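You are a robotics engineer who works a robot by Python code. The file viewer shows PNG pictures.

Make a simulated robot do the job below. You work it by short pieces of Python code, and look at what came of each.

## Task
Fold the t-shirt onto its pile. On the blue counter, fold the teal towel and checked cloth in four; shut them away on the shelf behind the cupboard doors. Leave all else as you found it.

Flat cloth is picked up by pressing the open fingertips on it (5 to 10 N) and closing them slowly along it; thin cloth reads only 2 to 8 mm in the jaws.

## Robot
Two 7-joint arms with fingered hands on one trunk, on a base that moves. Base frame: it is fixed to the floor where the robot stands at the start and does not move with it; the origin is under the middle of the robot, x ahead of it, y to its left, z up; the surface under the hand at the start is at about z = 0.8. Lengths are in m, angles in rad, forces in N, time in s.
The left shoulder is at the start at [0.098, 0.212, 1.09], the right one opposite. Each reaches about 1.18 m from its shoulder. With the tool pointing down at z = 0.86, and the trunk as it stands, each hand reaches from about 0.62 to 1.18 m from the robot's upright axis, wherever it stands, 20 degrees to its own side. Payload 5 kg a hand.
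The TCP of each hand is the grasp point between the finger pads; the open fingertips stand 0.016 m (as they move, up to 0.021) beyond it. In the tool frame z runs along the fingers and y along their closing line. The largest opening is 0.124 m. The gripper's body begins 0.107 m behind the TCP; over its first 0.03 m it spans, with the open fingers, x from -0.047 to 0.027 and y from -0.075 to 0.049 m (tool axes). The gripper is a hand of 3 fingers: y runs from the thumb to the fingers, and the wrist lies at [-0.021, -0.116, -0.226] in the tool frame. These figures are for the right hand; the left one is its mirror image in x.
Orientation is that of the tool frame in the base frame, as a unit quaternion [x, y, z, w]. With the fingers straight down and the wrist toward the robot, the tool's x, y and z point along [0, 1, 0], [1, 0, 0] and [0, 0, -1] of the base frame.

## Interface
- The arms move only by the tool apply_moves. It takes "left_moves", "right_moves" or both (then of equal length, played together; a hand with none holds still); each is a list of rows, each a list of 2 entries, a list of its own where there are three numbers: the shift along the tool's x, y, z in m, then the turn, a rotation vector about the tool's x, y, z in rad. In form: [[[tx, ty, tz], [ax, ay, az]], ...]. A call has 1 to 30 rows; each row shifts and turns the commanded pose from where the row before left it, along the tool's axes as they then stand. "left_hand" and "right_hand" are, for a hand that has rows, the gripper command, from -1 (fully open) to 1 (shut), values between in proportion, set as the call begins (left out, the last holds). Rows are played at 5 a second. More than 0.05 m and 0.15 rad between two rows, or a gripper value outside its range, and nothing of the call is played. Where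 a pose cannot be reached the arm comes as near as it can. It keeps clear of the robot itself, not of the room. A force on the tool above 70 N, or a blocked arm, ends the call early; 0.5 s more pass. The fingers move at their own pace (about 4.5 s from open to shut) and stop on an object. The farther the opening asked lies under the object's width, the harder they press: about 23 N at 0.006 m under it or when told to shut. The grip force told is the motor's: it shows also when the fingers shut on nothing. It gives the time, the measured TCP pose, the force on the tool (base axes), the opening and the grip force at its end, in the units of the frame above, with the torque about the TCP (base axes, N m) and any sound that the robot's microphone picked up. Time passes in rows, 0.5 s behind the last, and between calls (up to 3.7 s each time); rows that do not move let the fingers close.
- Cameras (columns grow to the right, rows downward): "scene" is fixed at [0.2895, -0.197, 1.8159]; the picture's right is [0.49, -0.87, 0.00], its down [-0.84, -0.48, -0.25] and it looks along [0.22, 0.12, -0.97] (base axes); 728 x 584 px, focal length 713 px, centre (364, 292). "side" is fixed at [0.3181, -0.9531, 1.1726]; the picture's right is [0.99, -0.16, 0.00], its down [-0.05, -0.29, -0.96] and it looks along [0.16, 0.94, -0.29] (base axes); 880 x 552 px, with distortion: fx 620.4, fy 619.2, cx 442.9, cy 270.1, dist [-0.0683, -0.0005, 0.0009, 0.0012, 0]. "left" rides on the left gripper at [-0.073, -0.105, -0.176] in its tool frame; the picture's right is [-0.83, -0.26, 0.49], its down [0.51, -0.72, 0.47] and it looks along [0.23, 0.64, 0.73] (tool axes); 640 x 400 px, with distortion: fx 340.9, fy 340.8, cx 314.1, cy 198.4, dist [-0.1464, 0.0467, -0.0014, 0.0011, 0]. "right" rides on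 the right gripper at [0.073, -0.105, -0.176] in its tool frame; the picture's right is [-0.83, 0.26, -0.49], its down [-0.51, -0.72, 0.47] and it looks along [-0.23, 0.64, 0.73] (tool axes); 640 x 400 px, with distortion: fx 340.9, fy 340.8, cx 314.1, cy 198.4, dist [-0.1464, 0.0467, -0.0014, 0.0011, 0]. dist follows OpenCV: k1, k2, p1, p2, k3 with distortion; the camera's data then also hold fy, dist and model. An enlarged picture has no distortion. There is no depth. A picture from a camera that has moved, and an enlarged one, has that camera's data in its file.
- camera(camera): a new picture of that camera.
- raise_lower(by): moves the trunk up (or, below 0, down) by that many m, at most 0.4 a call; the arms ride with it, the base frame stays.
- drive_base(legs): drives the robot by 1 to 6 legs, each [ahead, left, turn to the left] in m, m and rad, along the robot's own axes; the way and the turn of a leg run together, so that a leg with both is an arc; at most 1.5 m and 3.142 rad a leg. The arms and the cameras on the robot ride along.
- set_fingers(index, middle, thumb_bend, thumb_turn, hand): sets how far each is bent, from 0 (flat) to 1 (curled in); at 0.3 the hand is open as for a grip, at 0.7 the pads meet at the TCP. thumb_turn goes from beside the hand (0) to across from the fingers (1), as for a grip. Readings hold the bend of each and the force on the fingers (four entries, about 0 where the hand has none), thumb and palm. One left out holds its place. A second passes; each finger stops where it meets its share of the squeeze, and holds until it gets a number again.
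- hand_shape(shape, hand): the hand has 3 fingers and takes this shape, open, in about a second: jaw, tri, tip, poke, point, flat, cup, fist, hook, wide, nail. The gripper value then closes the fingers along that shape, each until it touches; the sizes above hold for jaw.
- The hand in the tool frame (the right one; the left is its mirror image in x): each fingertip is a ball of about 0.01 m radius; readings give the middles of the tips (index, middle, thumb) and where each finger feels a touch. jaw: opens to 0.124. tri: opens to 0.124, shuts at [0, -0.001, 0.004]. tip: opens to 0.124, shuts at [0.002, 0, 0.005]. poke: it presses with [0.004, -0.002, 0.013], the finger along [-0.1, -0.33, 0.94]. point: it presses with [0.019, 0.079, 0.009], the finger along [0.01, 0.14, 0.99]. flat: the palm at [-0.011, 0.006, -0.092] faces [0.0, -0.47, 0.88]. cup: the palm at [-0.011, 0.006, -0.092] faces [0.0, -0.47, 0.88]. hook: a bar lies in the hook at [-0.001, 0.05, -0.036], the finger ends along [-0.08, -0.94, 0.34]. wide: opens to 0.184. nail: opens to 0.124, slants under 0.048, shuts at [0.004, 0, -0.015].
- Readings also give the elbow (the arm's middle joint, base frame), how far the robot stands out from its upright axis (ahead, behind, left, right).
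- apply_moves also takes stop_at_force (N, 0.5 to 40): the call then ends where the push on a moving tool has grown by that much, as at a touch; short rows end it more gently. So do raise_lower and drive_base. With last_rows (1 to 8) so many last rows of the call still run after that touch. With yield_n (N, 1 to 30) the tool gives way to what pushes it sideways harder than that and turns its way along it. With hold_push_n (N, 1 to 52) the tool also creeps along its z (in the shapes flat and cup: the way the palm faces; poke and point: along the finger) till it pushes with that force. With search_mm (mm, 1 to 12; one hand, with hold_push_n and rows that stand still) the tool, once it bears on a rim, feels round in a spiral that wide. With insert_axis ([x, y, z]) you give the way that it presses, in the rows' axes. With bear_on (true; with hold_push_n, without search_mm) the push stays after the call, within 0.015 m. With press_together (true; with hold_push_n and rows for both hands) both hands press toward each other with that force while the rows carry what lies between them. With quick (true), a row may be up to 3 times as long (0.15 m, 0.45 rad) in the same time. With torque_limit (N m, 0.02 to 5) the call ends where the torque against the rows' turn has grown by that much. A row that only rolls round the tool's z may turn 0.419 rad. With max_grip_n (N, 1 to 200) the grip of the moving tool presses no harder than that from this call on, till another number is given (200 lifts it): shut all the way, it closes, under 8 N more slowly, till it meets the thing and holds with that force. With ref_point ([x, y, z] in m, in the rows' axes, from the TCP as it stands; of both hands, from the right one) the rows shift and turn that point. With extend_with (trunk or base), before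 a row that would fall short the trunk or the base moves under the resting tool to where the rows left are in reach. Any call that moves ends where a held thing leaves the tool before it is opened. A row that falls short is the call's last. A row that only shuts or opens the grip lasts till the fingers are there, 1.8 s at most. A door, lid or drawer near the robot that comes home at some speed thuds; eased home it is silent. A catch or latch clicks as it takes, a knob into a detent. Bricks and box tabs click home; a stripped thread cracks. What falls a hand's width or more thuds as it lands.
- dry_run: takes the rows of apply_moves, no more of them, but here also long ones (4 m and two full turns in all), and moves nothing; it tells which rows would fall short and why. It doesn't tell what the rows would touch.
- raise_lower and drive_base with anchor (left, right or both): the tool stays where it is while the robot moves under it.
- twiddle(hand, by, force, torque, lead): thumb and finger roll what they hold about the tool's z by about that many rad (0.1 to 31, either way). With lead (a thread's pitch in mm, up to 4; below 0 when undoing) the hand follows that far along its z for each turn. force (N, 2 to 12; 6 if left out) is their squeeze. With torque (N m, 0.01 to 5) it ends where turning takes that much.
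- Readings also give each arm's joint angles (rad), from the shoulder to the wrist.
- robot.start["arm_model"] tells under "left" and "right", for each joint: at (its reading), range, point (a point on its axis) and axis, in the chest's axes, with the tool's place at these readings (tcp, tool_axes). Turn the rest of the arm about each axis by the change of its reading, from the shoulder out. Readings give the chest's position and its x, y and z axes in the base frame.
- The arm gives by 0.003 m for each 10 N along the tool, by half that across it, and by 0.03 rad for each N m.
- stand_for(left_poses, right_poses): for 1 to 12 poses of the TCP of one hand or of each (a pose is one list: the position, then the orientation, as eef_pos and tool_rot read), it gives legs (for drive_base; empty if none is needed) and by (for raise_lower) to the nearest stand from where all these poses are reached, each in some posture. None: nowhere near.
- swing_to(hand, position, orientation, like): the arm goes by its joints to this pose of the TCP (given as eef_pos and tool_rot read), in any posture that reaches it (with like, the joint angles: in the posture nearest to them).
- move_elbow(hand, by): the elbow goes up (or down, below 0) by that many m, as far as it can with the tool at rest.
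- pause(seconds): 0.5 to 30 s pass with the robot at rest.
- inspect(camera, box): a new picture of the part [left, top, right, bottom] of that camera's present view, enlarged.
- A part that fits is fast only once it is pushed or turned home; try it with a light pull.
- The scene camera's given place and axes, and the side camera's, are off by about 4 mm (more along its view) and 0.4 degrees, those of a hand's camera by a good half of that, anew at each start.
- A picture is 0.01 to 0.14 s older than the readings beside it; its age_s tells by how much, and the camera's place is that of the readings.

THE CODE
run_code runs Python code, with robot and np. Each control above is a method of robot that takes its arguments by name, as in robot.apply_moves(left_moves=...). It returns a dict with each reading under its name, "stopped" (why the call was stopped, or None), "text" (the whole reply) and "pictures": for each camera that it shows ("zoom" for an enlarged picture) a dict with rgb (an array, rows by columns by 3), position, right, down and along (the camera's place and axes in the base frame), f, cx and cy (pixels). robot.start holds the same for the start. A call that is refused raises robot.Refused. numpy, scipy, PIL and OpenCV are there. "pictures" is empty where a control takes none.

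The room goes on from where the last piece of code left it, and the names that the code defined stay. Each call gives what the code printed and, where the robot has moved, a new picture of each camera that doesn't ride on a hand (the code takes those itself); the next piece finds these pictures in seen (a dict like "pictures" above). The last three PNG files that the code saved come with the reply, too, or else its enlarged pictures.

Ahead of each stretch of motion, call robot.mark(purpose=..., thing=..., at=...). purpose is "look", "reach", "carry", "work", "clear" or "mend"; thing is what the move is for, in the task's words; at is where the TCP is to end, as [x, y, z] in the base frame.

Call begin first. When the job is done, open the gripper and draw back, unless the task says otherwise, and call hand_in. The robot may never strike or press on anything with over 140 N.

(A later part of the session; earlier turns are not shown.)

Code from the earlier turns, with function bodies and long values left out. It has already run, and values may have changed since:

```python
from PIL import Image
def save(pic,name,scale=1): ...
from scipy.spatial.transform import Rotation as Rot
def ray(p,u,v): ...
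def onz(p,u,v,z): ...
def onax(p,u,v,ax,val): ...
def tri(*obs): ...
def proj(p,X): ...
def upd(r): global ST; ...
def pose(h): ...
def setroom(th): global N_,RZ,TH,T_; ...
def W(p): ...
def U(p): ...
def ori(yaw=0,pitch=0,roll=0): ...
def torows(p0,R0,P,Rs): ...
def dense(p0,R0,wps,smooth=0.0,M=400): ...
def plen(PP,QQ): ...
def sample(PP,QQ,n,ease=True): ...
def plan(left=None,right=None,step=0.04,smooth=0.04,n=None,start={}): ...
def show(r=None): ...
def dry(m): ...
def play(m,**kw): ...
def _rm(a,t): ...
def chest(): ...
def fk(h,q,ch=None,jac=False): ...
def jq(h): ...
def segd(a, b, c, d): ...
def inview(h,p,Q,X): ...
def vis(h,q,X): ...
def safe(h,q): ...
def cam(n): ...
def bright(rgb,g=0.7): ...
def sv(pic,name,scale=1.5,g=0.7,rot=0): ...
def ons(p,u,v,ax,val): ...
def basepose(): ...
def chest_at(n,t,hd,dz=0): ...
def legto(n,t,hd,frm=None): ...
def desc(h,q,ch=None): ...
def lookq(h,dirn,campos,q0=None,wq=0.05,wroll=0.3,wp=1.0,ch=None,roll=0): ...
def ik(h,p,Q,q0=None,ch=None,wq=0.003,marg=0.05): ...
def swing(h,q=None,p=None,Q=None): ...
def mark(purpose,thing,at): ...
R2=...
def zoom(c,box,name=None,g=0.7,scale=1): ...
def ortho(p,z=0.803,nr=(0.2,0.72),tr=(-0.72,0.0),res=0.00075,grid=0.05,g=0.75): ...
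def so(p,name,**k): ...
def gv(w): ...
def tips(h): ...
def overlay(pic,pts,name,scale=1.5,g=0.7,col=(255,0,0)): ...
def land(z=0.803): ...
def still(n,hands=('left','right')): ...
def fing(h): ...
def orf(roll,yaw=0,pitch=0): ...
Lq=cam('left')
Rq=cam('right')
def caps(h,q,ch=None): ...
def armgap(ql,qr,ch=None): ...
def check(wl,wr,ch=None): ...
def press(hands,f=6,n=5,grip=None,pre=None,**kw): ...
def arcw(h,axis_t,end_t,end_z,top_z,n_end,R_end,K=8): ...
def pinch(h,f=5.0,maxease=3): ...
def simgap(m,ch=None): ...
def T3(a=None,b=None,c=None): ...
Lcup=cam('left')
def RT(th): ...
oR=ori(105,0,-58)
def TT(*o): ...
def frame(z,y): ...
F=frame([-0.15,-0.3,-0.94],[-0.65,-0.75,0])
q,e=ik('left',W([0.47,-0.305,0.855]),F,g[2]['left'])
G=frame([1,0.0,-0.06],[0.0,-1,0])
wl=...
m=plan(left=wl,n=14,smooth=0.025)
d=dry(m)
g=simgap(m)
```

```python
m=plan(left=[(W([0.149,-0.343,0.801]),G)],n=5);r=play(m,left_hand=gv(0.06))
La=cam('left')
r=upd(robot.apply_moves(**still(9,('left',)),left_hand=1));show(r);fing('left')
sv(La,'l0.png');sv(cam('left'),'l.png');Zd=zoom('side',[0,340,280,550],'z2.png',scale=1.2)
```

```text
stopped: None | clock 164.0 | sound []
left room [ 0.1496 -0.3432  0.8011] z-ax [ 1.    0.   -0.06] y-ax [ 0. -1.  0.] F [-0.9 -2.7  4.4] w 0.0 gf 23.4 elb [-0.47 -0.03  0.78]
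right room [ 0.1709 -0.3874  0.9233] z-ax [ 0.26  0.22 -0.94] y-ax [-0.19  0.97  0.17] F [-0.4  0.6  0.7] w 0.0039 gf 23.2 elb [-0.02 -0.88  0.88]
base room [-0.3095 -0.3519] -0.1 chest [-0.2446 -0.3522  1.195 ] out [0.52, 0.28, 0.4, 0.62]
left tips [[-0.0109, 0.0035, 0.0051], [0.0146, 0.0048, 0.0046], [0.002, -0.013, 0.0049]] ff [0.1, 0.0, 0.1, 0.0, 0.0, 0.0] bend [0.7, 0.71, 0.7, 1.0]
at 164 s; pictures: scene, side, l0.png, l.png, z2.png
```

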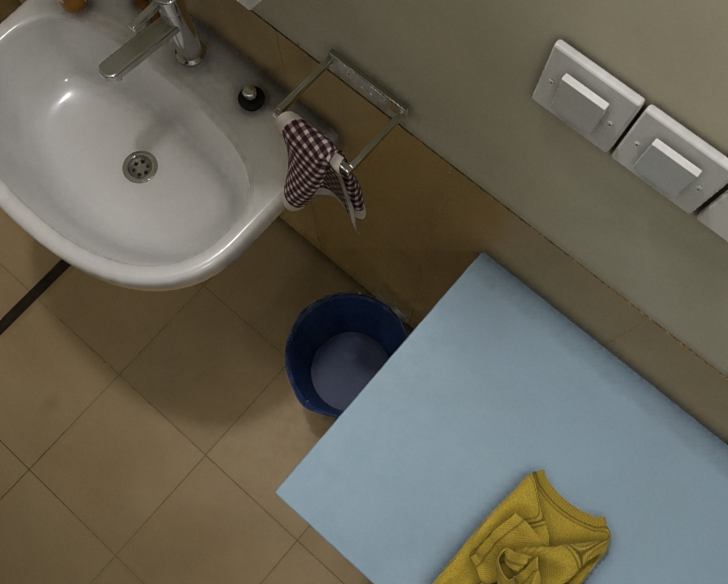

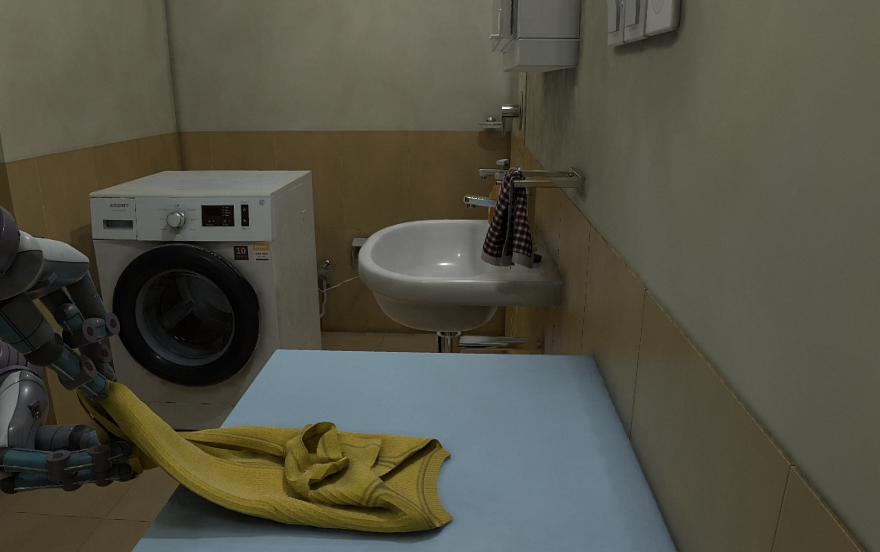

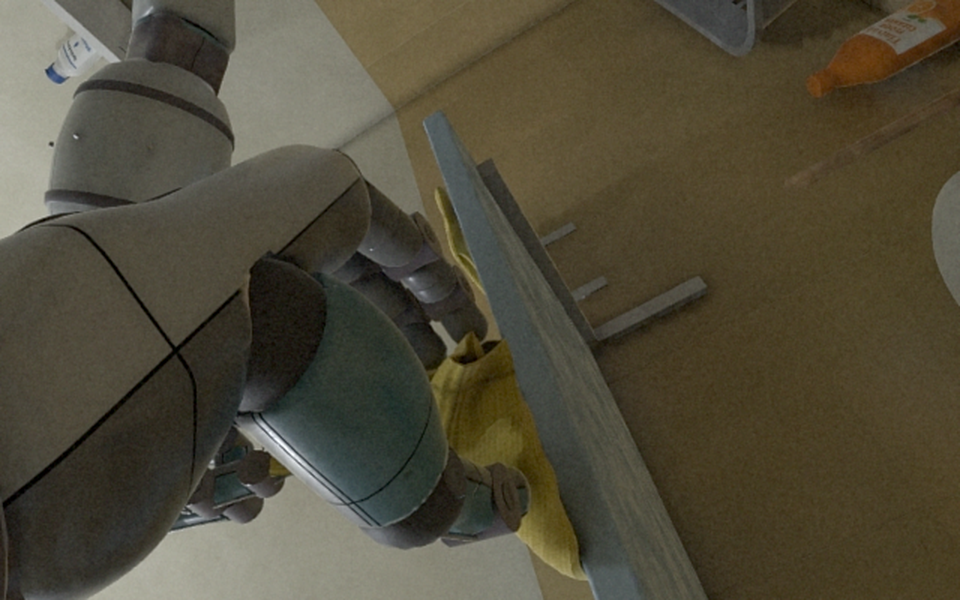

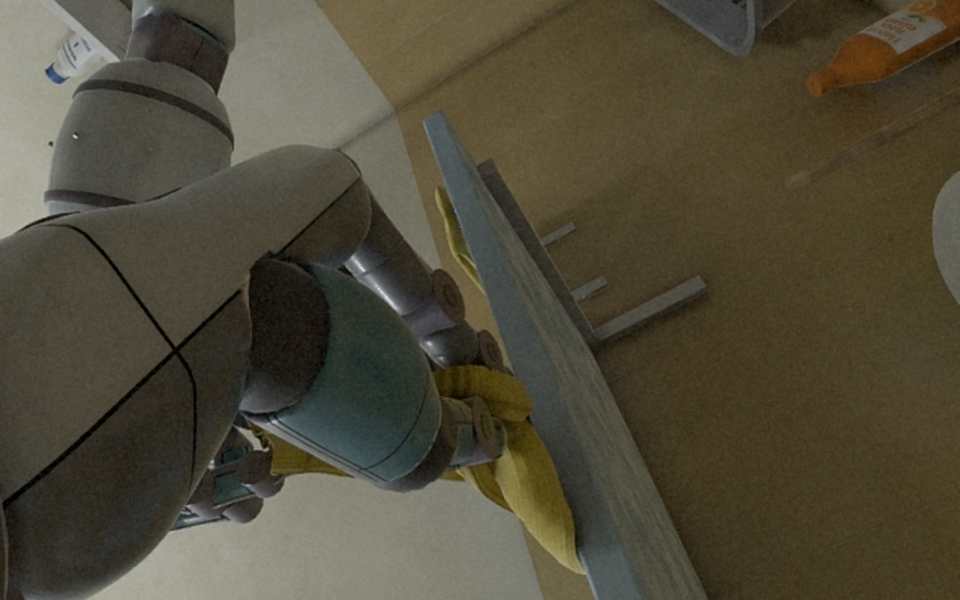

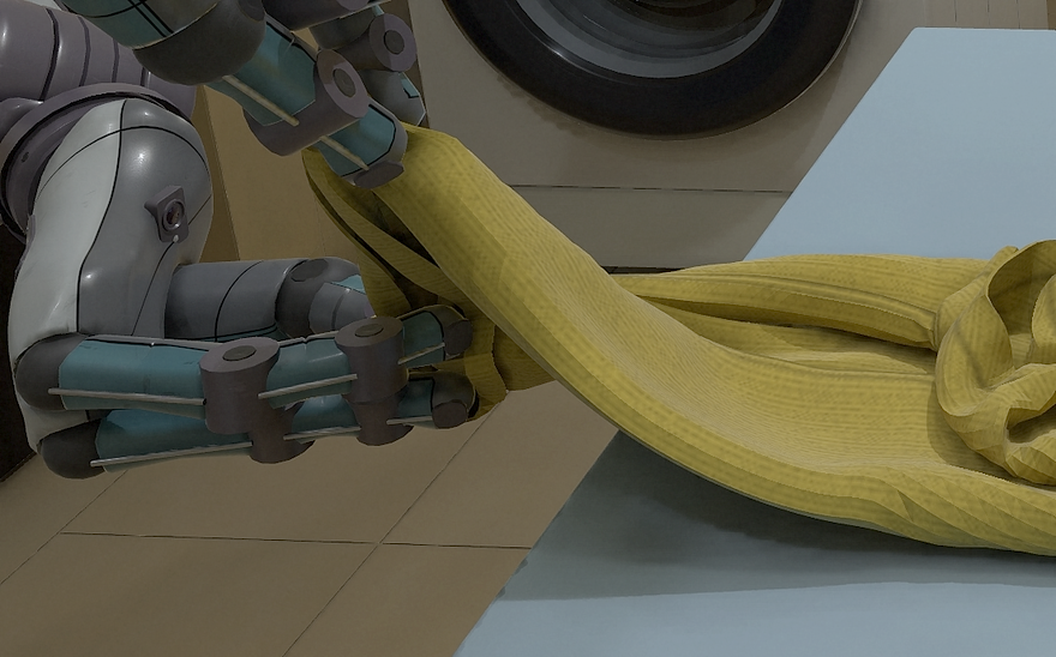

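```python
F=frame([-0.18,-0.3,-0.93],[-0.55,-0.83,0])
wl=[(W([0.158,-0.325,0.825]),frame([0.72,-0.55,-0.4],[-0.6,-0.8,0])),(W([0.175,-0.302,0.88]),frame([0.42,-0.42,-0.8],[-0.6,-0.8,0])),(W([0.22,-0.30,0.955]),frame([0.25,-0.35,-0.9],[-0.55,-0.83,0])),(W([0.31,-0.306,0.985]),frame([0.05,-0.3,-0.95],[-0.55,-0.83,0])),(W([0.41,-0.312,0.94]),frame([-0.1,-0.3,-0.95],[-0.55,-0.83,0])),(W([0.462,-0.315,0.868]),F)]
wr=[(W([0.173,-0.388,0.922]),RT(43)*oR),(W([0.18,-0.392,0.927]),RT(47)*oR),(W([0.22,-0.396,0.966]),RT(56)*oR),(W([0.31,-0.40,0.99]),RT(68)*oR),(W([0.41,-0.405,0.945]),RT(80)*oR),(W([0.46,-0.407,0.87]),RT(88)*oR)]
def sync(left=None,right=None,ns=None,smooth=1):
    "both hands pass their k-th waypoints together; ns = rows per segment"
    out={}
    for h,w in(('left',left),('right',right)):
        if w is None: continue
        p0,R0=pose(h);P=[p0];Q=[R0.as_quat()];pp,QQ=p0,R0
        for (p,Rr),n in zip(w,ns):
            rv=(QQ.inv()*Rr).as_rotvec()
            for k in range(1,n+1):
                P.append(pp+(p-pp)*k/n);q=(QQ*Rot.from_rotvec(rv*k/n)).as_quat();Q.append(q if q@Q[-1]>0 else -q)
            pp,QQ=p,Rr
        P=np.array(P);Q=np.array(Q)
        for _ in range(smooth):
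            P[1:-1]=(P[:-2]+2*P[1:-1]+P[2:])/4;Q[1:-1]=(Q[:-2]+2*Q[1:-1]+Q[2:])/4
        Rs=Rot.from_quat(Q[1:]);out[h+'_moves']=torows(p0,R0,P[1:],[Rs[i] for i in range(len(P)-1)])
    return out
m=sync(wl,wr,[6,4,4,4,4,5]);d=dry(m);g=simgap(m);print(g[:2]);desc('left',g[2]['left']);desc('right',g[2]['right'])
print(max(np.linalg.norm(x[1]) for x in m['left_moves']))
```

```text
every row is in reach
left fingertips at the last pose, as now bent (base frame): [[0.379, -0.398, 0.865], [0.396, -0.418, 0.866], [0.399, -0.396, 0.86]]
right fingertips at the last pose, as now bent (base frame): [[0.369, -0.473, 0.87], [0.413, -0.516, 0.921], [0.368, -0.494, 0.865]]
((np.float64(0.032), 'fing', 'fing'), 24)
 q [ 1.54  0.32 -0.7   1.1   1.81 -1.82 -1.46] tcp [ 0.46 -0.31  0.87] cam [ 0.49 -0.14  0.99] along [-0.27 -0.84 -0.45] right [-0.64  0.51 -0.56] elb [ 0.17 -0.01  0.96] wr [ 0.58 -0.17  1.04]
 q [ 1.54  0.33 -0.69  1.03  1.81 -1.78 -0.87] tcp [ 0.46 -0.41  0.87] cam [ 0.49 -0.56  1.03] along [-0.17  0.81 -0.56] right [0.96 0.26 0.08] elb [ 0.17 -0.7   0.96] wr [ 0.59 -0.57  1.02]
0.13165852203184825
at 164 s; pictures: scene, side
```

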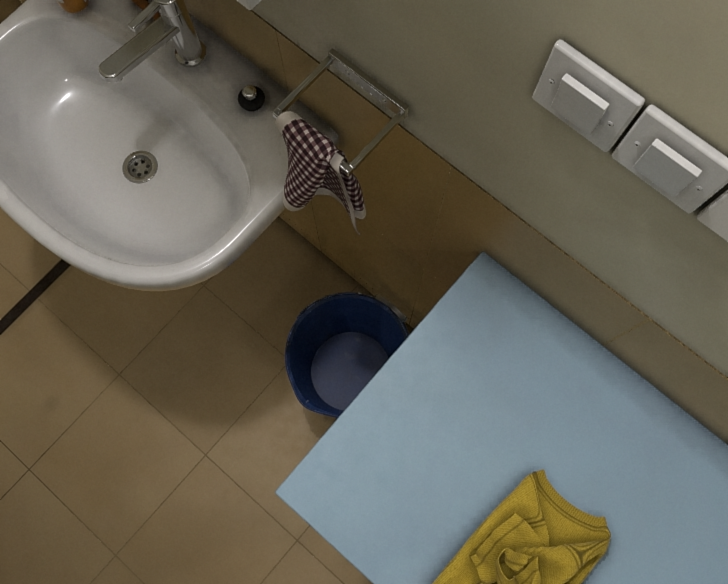

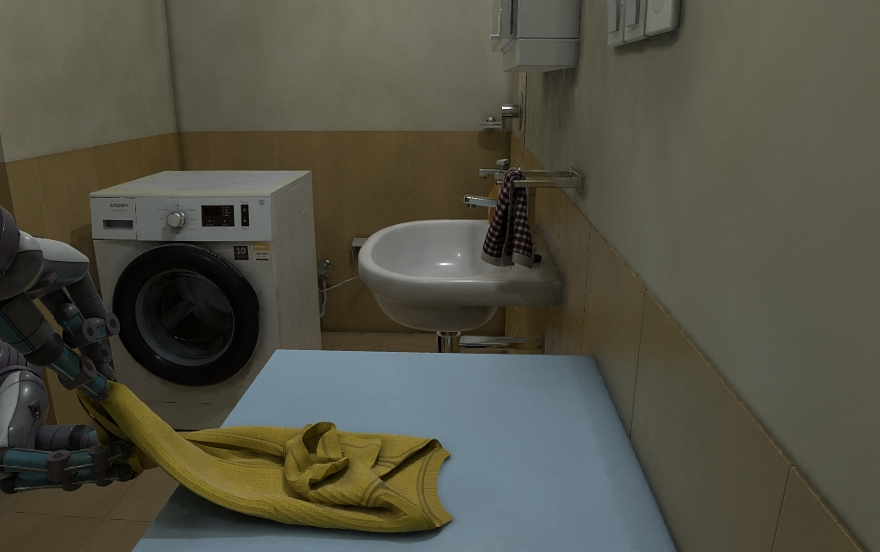

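```python
mark('work','t-shirt',wl[-1][0])
r=play(m);show(r)
sv(cam('left'),'l.png');sv(cam('right'),'r.png');Zd=zoom('side',[200,330,560,550],'z2.png',scale=1.2)
```

```text
stopped: None | clock 170.0 | sound []
left room [ 0.4609 -0.3172  0.8677] z-ax [-0.18 -0.3  -0.94] y-ax [-0.53 -0.77  0.35] F [-1.3 -0.5 -1.1] w 0.0 gf 22.7 elb [ 0.17 -0.02  0.95]
right room [ 0.4591 -0.4073  0.869 ] z-ax [-0.5   0.22 -0.84] y-ax [-0.01  0.97  0.26] F [3.  1.6 0.9] w 0.0039 gf 22.7 elb [ 0.17 -0.7   0.96]
base room [-0.3096 -0.352 ] -0.1 chest [-0.2454 -0.3524  1.1952] out [0.96, 0.28, 0.43, 0.44]
at 170 s; pictures: scene, side, l.png, r.png, z2.png
```

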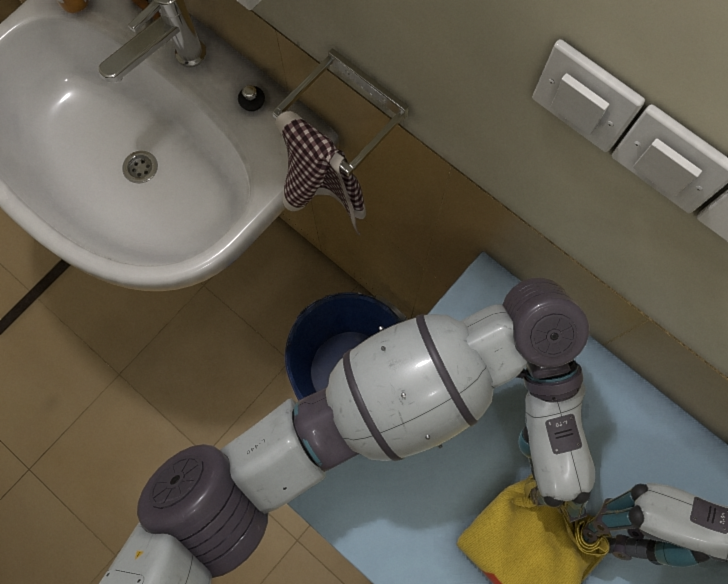

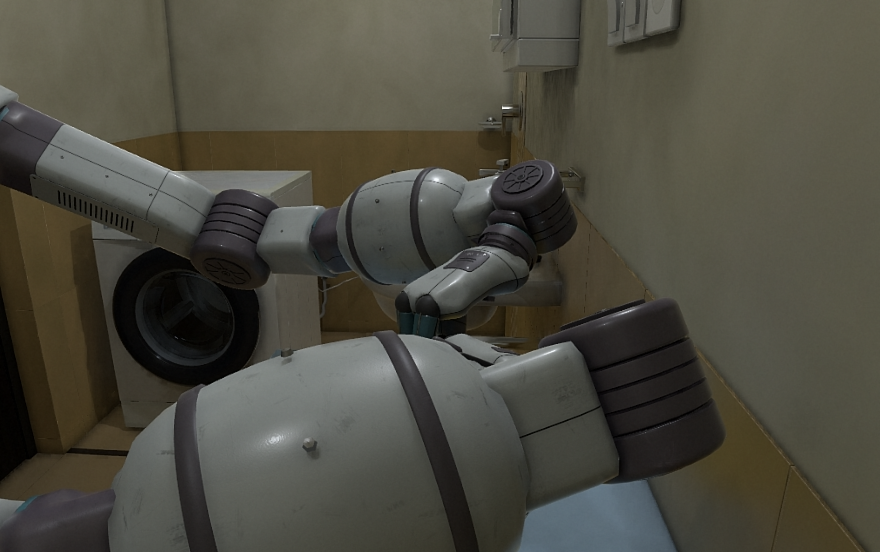

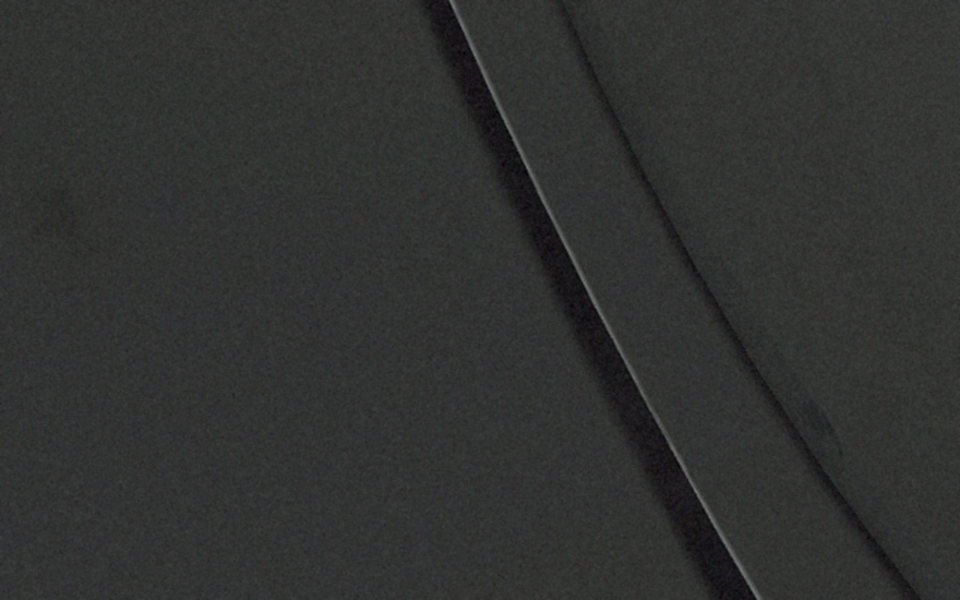

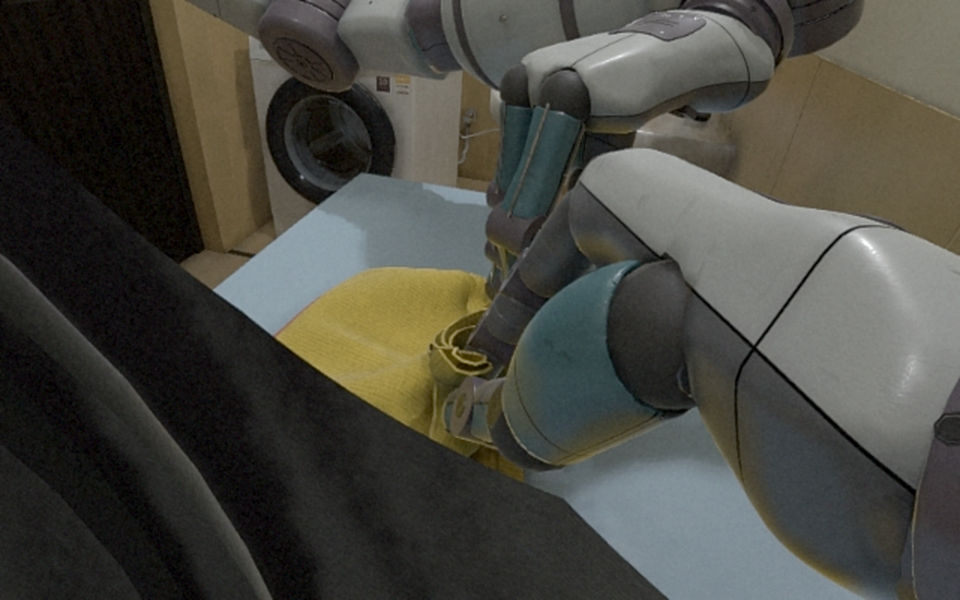

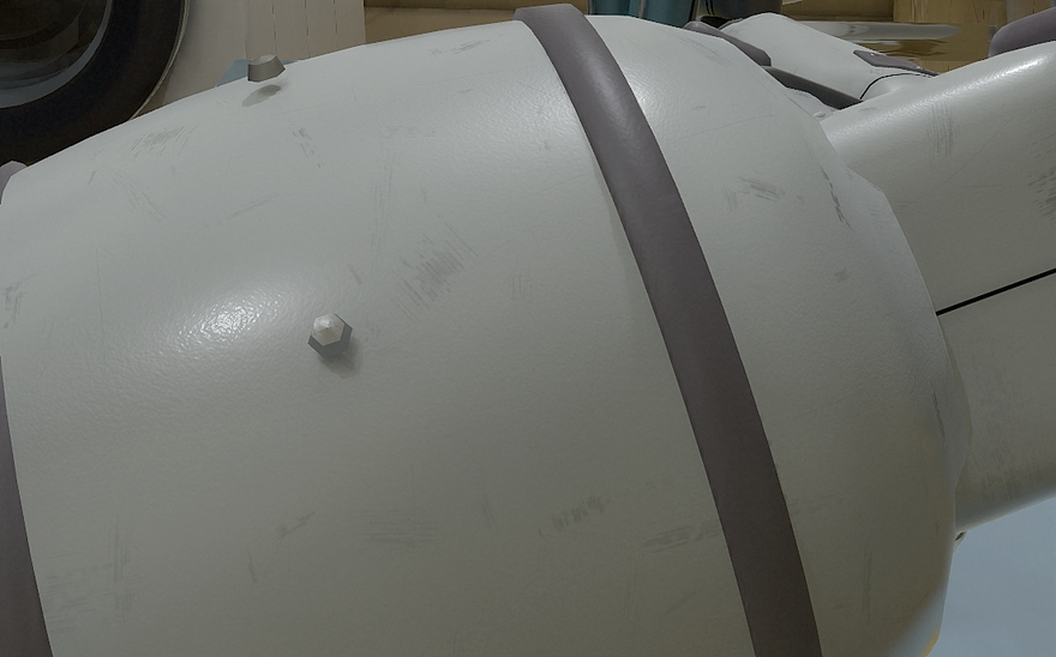

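```python
zoom('scene',[450,450,640,584],'z.png',scale=1.4);so(cam('scene'),'o1.png',z=0.83,nr=(0.25,0.55),tr=(-0.5,-0.2),res=0.0004);zoom('right',[200,160,400,340],'z2.png',scale=1.6);
```

```text
at 170 s; pictures: z.png, o1.png, z2.png
```

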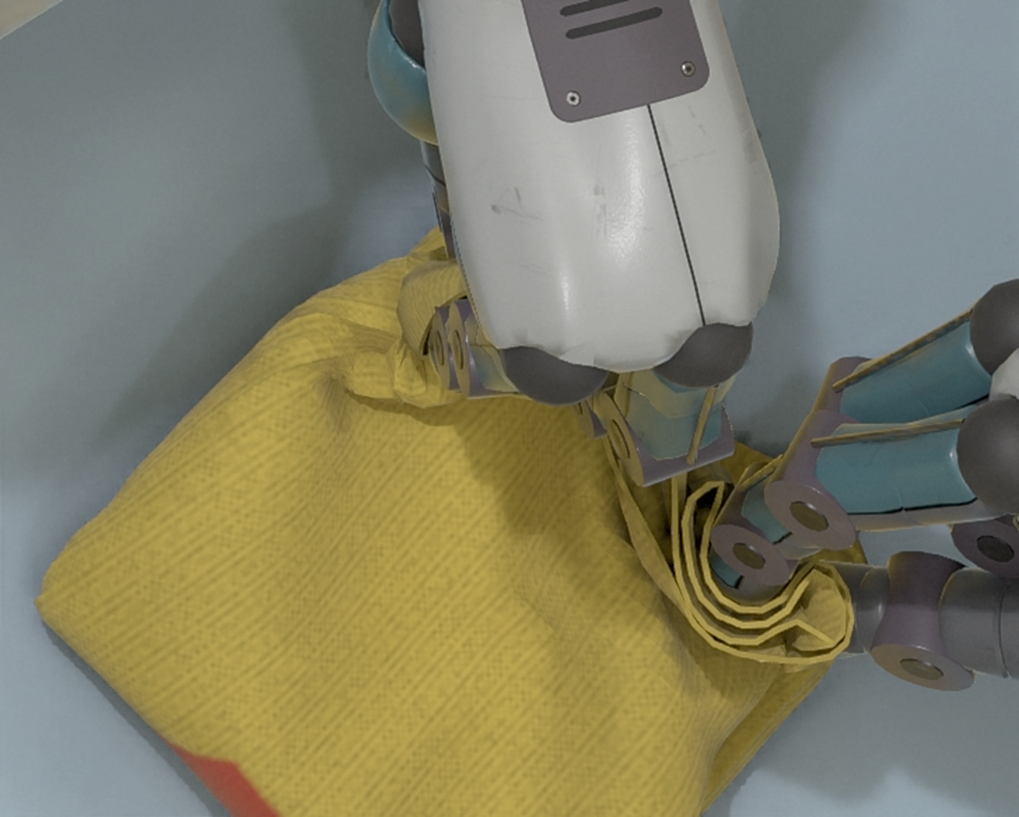

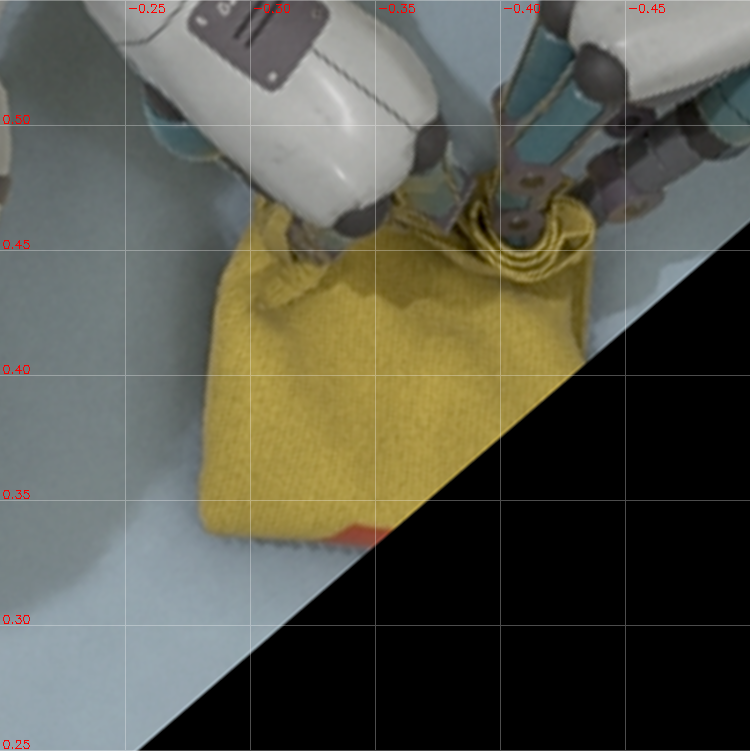

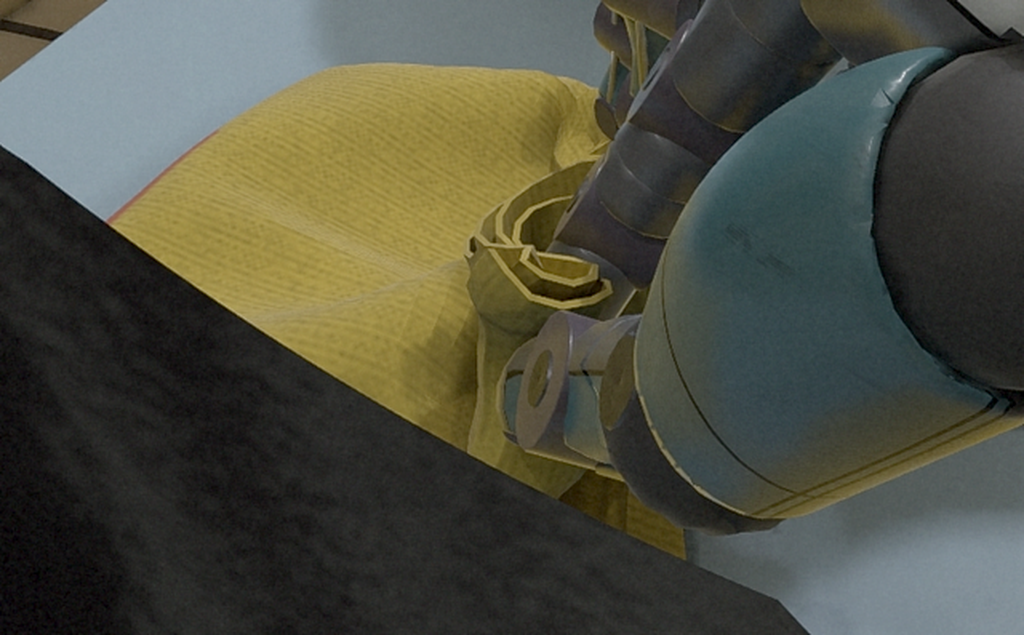

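```python
pl,Ql=pose('left');pr,Qr=pose('right')
m=plan(left=[(W([0.468,-0.314,0.848]),Ql)],right=[(W([0.468,-0.408,0.848]),Qr)],n=3,smooth=0);r=play(m)
mark('clear','t-shirt',W([0.42,-0.20,0.98]))
m=plan(left=[(W([0.476,-0.312,0.853]),Ql)],right=[(W([0.476,-0.410,0.853]),Qr)],n=5,smooth=0);r=play(m,left_hand=gv(0.03),right_hand=gv(0.03))
wl=[(W([0.487,-0.29,0.895]),frame([-0.1,-0.3,-0.95],[-0.45,-0.9,0])),(W([0.42,-0.17,1.0]),ori(-40,5,0))]
wr=[(W([0.487,-0.425,0.90]),RT(72)*oR),(W([0.36,-0.50,0.99]),ori(20,10,0))]
m=plan(left=wl,right=wr,n=17);d=dry(m);print(simgap(m)[:2])
if 'short' not in d['text']:
    r=play(m);show(r)
    sv(cam('left'),'l.png');sv(cam('right'),'r.png');so(cam('scene'),'o1.png',z=0.83,nr=(0.25,0.55),tr=(-0.5,-0.2),res=0.0004)
```

```text
every row is in reach
left fingertips at the last pose, as now bent (base frame): [[0.388, -0.275, 0.998], [0.406, -0.26, 0.998], [0.362, -0.23, 0.995]]
right fingertips at the last pose, as now bent (base frame): [[0.278, -0.557, 0.989], [0.241, -0.577, 1.045], [0.229, -0.566, 0.982]]
((np.float64(0.047), 'fing', 'fing'), 0)
stopped: None | clock 176.9 | sound []
left room [ 0.4202 -0.1698  1.    ] z-ax [ 0.07 -0.05 -1.  ] y-ax [ 0.76 -0.64  0.08] F [-0.3 -0.2 -0.1] w 0.0304 gf 0.0 elb [0.06 0.19 0.98]
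right room [ 0.3598 -0.501   0.9897] z-ax [ 0.17  0.06 -0.98] y-ax [0.92 0.33 0.19] F [-0.5  0.3  1. ] w 0.0321 gf 0.0 elb [ 0.03 -0.9   0.96]
base room [-0.3095 -0.3519] -0.2 chest [-0.2444 -0.3525  1.1946] out [0.8, 0.28, 0.64, 0.64]
at 177 s; pictures: scene, side, l.png, r.png, o1.png
```

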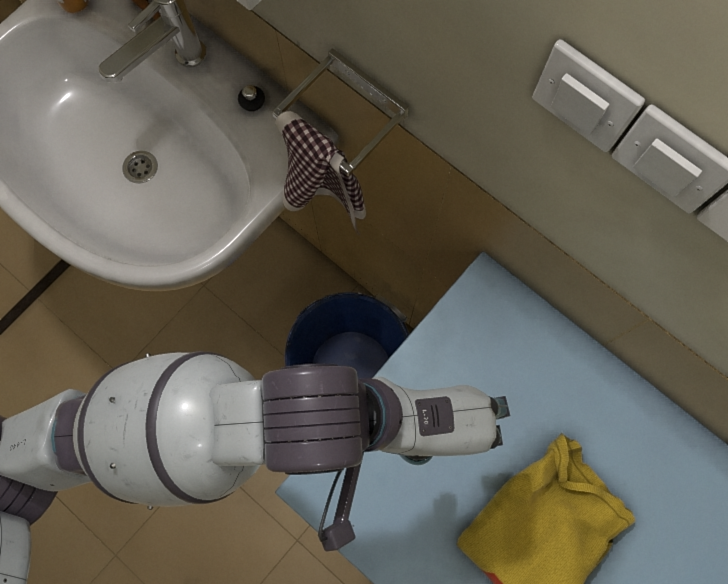

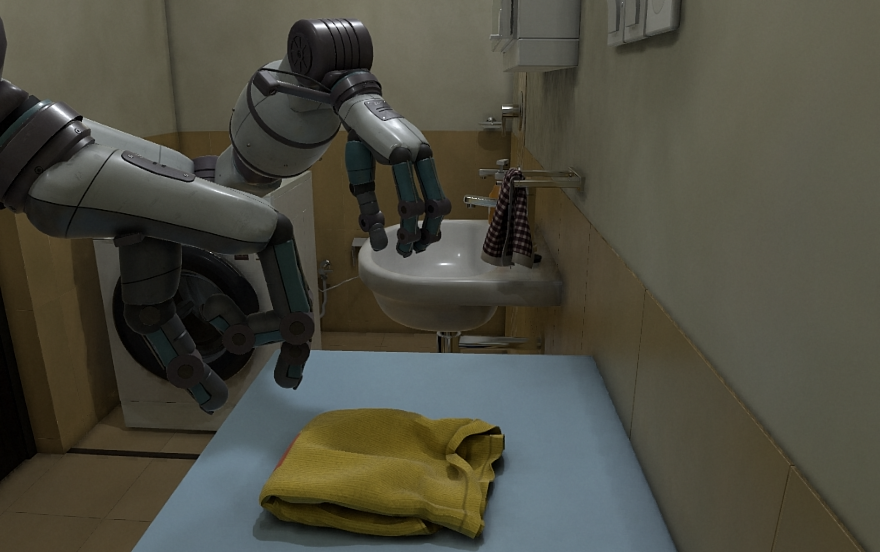

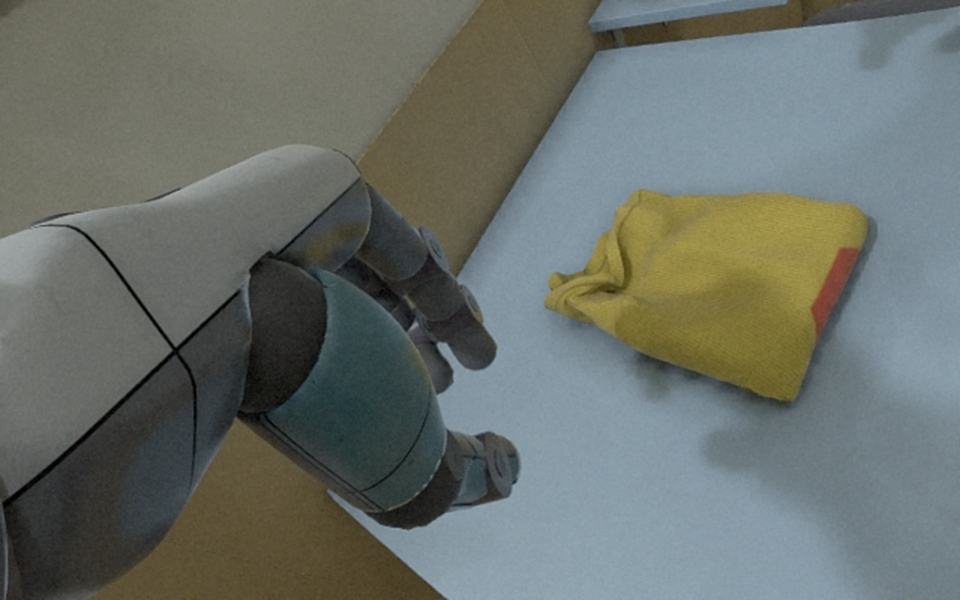

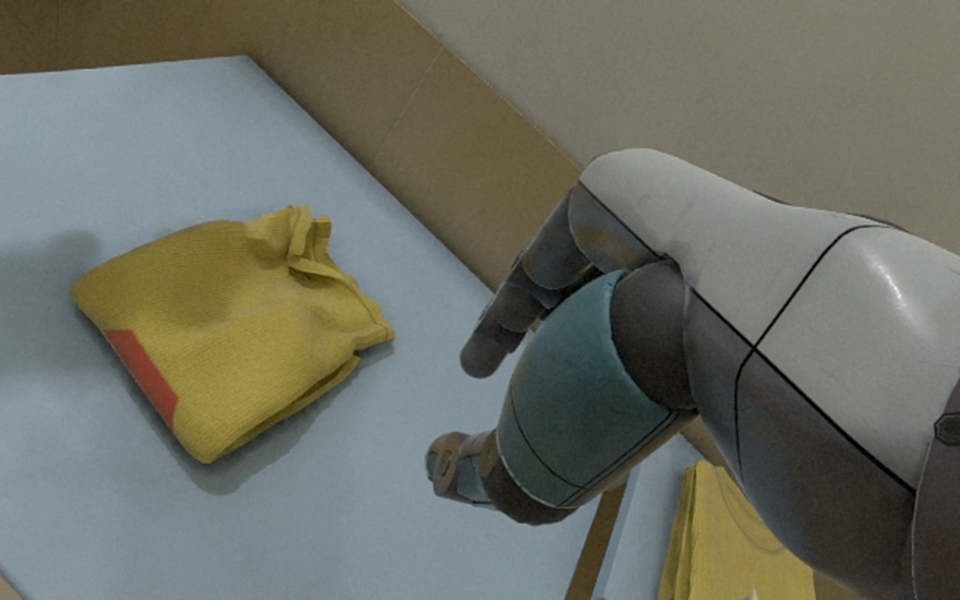

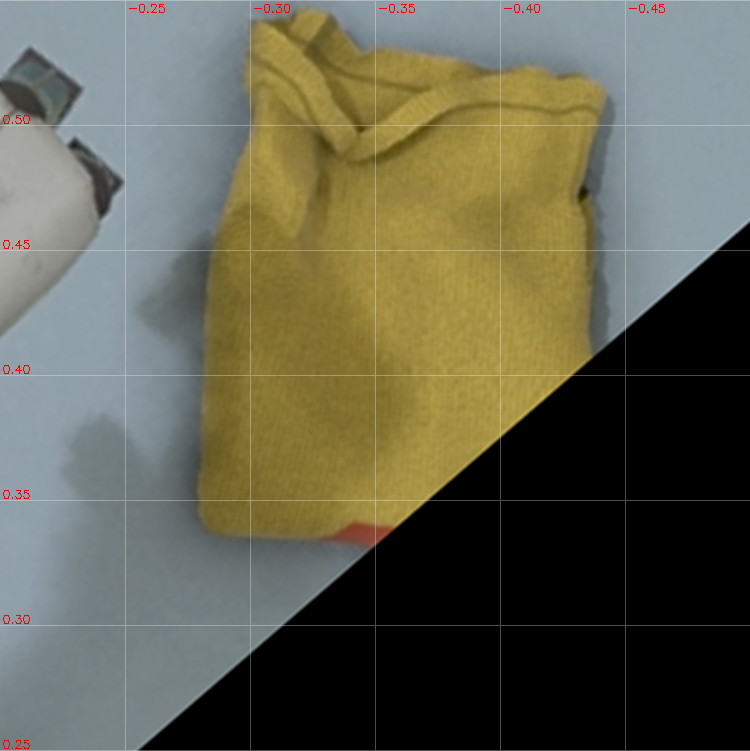

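```python
Rn=cam('right');Ln=cam('left')
# shelf corners: left camera (Lq, Lp, La..) and right camera R2
print('shelf back-left',TT((Lq,667/1.5,35/1.5),(Ln,590/1.5,22/1.5)),TT((R2,5/2,730/2),(Rq,1,1)) if 0 else '')
print('shelf front-left',TT((Lq,818/1.5,124/1.5),(Ln,787/1.5,0/1.5)))
print('shelf front-right',TT((Lq,927/1.5,119/1.5),(Lcup,570/1.5,214/1.5)))
sv(Rq,'a.png',2);sv(R2,'b.png',2)
im=Image.fromarray(bright(Lq['rgb'])[0:110,420:640]).resize((1100,550),Image.LANCZOS);im.save('c.png')
```

```text
shelf back-left (array([ 0.6733, -0.6842,  0.8532]), [0.0009, 0.0009]) 
shelf front-left (array([ 0.4315, -0.6492,  0.8625]), [0.0009, 0.0009])
shelf front-right (array([ 0.4415, -0.9125,  0.8507]), [0.0036, 0.0036])
at 177 s; pictures: a.png, b.png, c.png
```

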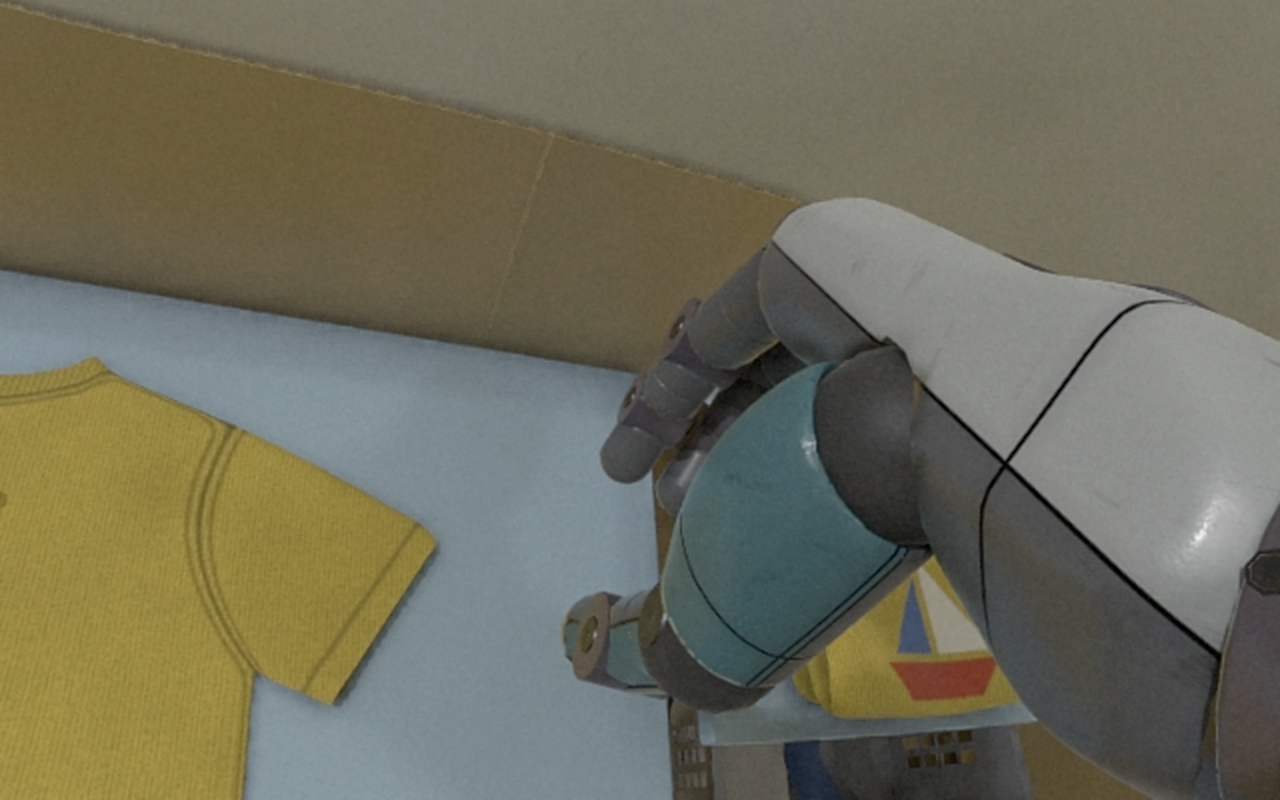

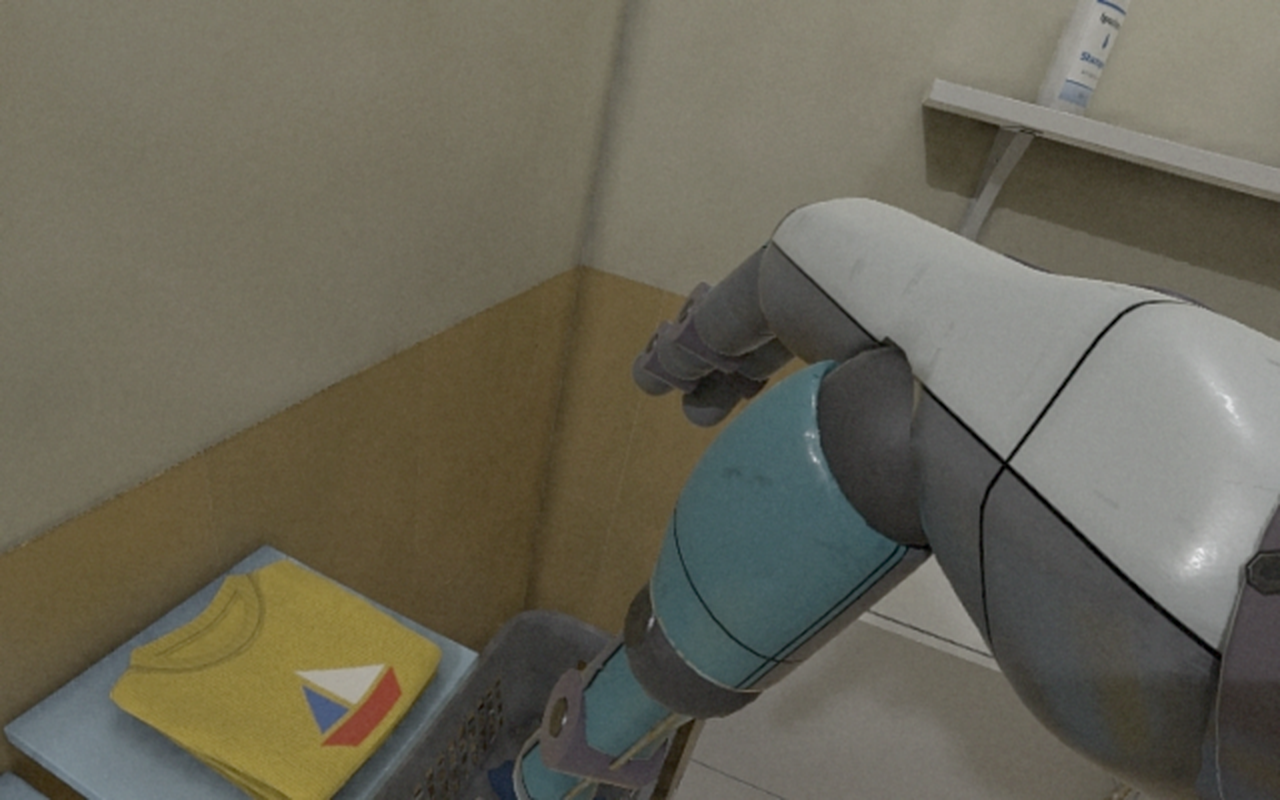

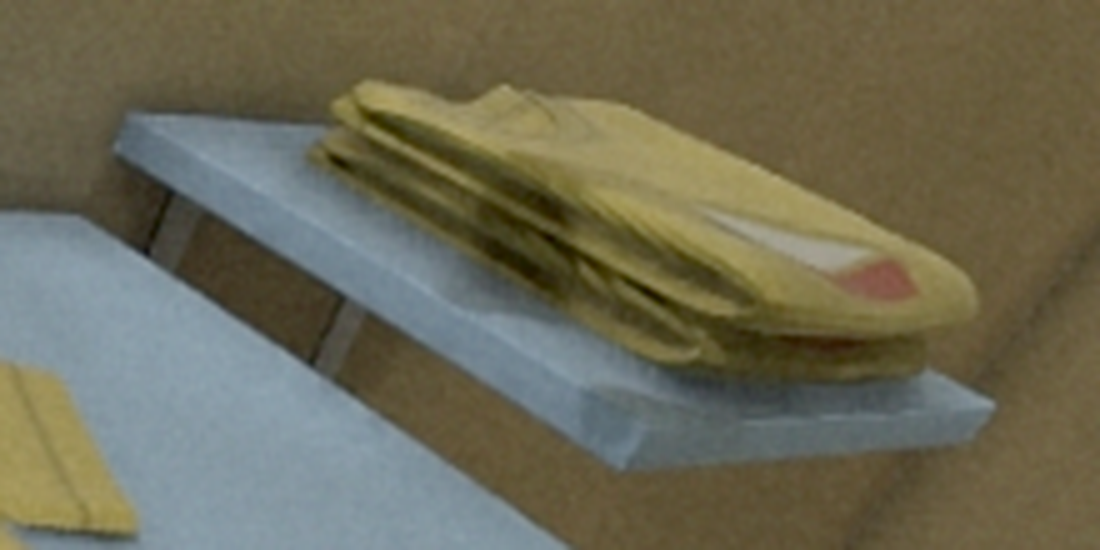

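```python
for nm,a,b in[('hull L bottom',(323,745),(911,700)),('hull R bottom',(356,746),(983,694)),('blue top',(301,682),(915,580)),('hull L top',(329,735),(890,662))]:
    print(nm,TT((R2,a[0]/2,a[1]/2),(Rq,b[0]/2,b[1]/2)))
for z in(0.895,):
    for nm,u,v in[('back right',283,560),('front right',440,647),('back left',111,697),('front left',315,799),('neck',230,577),('neck',133,652)]: print(nm,ons(R2,u/2,v/2,2,z))
    print('front left',ons(Rq,835/2,712/2,2,0.885))
for nm,u,v in[('shelf BL',5,730),('shelf BR',268,545),('shelf FR',478,654)]: print(nm,ons(R2,u/2,v/2,2,0.853))
print('shelf FL',ons(Rq,710/2,735/2,2,0.853))
for nm,u,v in[('pile back left top',365,82),('pile front left top',760,300)]:
    print(nm,ons(Lq,420+u/5,v/5,1,-0.73))
Zd=zoom('side',[240,380,520,552],'z.png',scale=1.2)
for nm,u,v in[('spineR',207,463),('spineL',73,292),('hemR',394,338),('hemL',330,218)]: print(nm,ons(Rn,u/1.5,v/1.5,2,0.82))
```

```text
hull L bottom (array([ 0.4581, -0.7501,  0.9236]), [0.0052, 0.0052])
hull R bottom (array([ 0.4471, -0.7629,  0.9387]), [0.0085, 0.0085])
blue top (array([ 0.5238, -0.7985,  0.8887]), [0.0035, 0.0035])
hull L top (array([ 0.4825, -0.7791,  0.8798]), [0.0047, 0.0047])
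back right [ 0.623  -0.8818  0.895 ]
front right [ 0.4607 -0.8774  0.895 ]
back left [ 0.6169 -0.7203  0.895 ]
front left [ 0.4563 -0.7369  0.895 ]
neck [ 0.6421 -0.8428  0.895 ]
neck [ 0.6377 -0.7519  0.895 ]
front left [ 0.4552 -0.7317  0.885 ]
shelf BL [ 0.6848 -0.6835  0.853 ]
shelf BR [ 0.6849 -0.9197  0.853 ]
shelf FR [ 0.4497 -0.9187  0.853 ]
shelf FL [ 0.4496 -0.6812  0.853 ]
pile back left top [ 0.6156 -0.73    0.8892]
pile front left top [ 0.4534 -0.73    0.885 ]
spineR [ 0.3297 -0.4177  0.82  ]
spineL [ 0.3397 -0.2716  0.82  ]
hemR [ 0.5169 -0.434   0.82  ]
hemL [ 0.5723 -0.3025  0.82  ]
at 177 s; pictures: z.png
```

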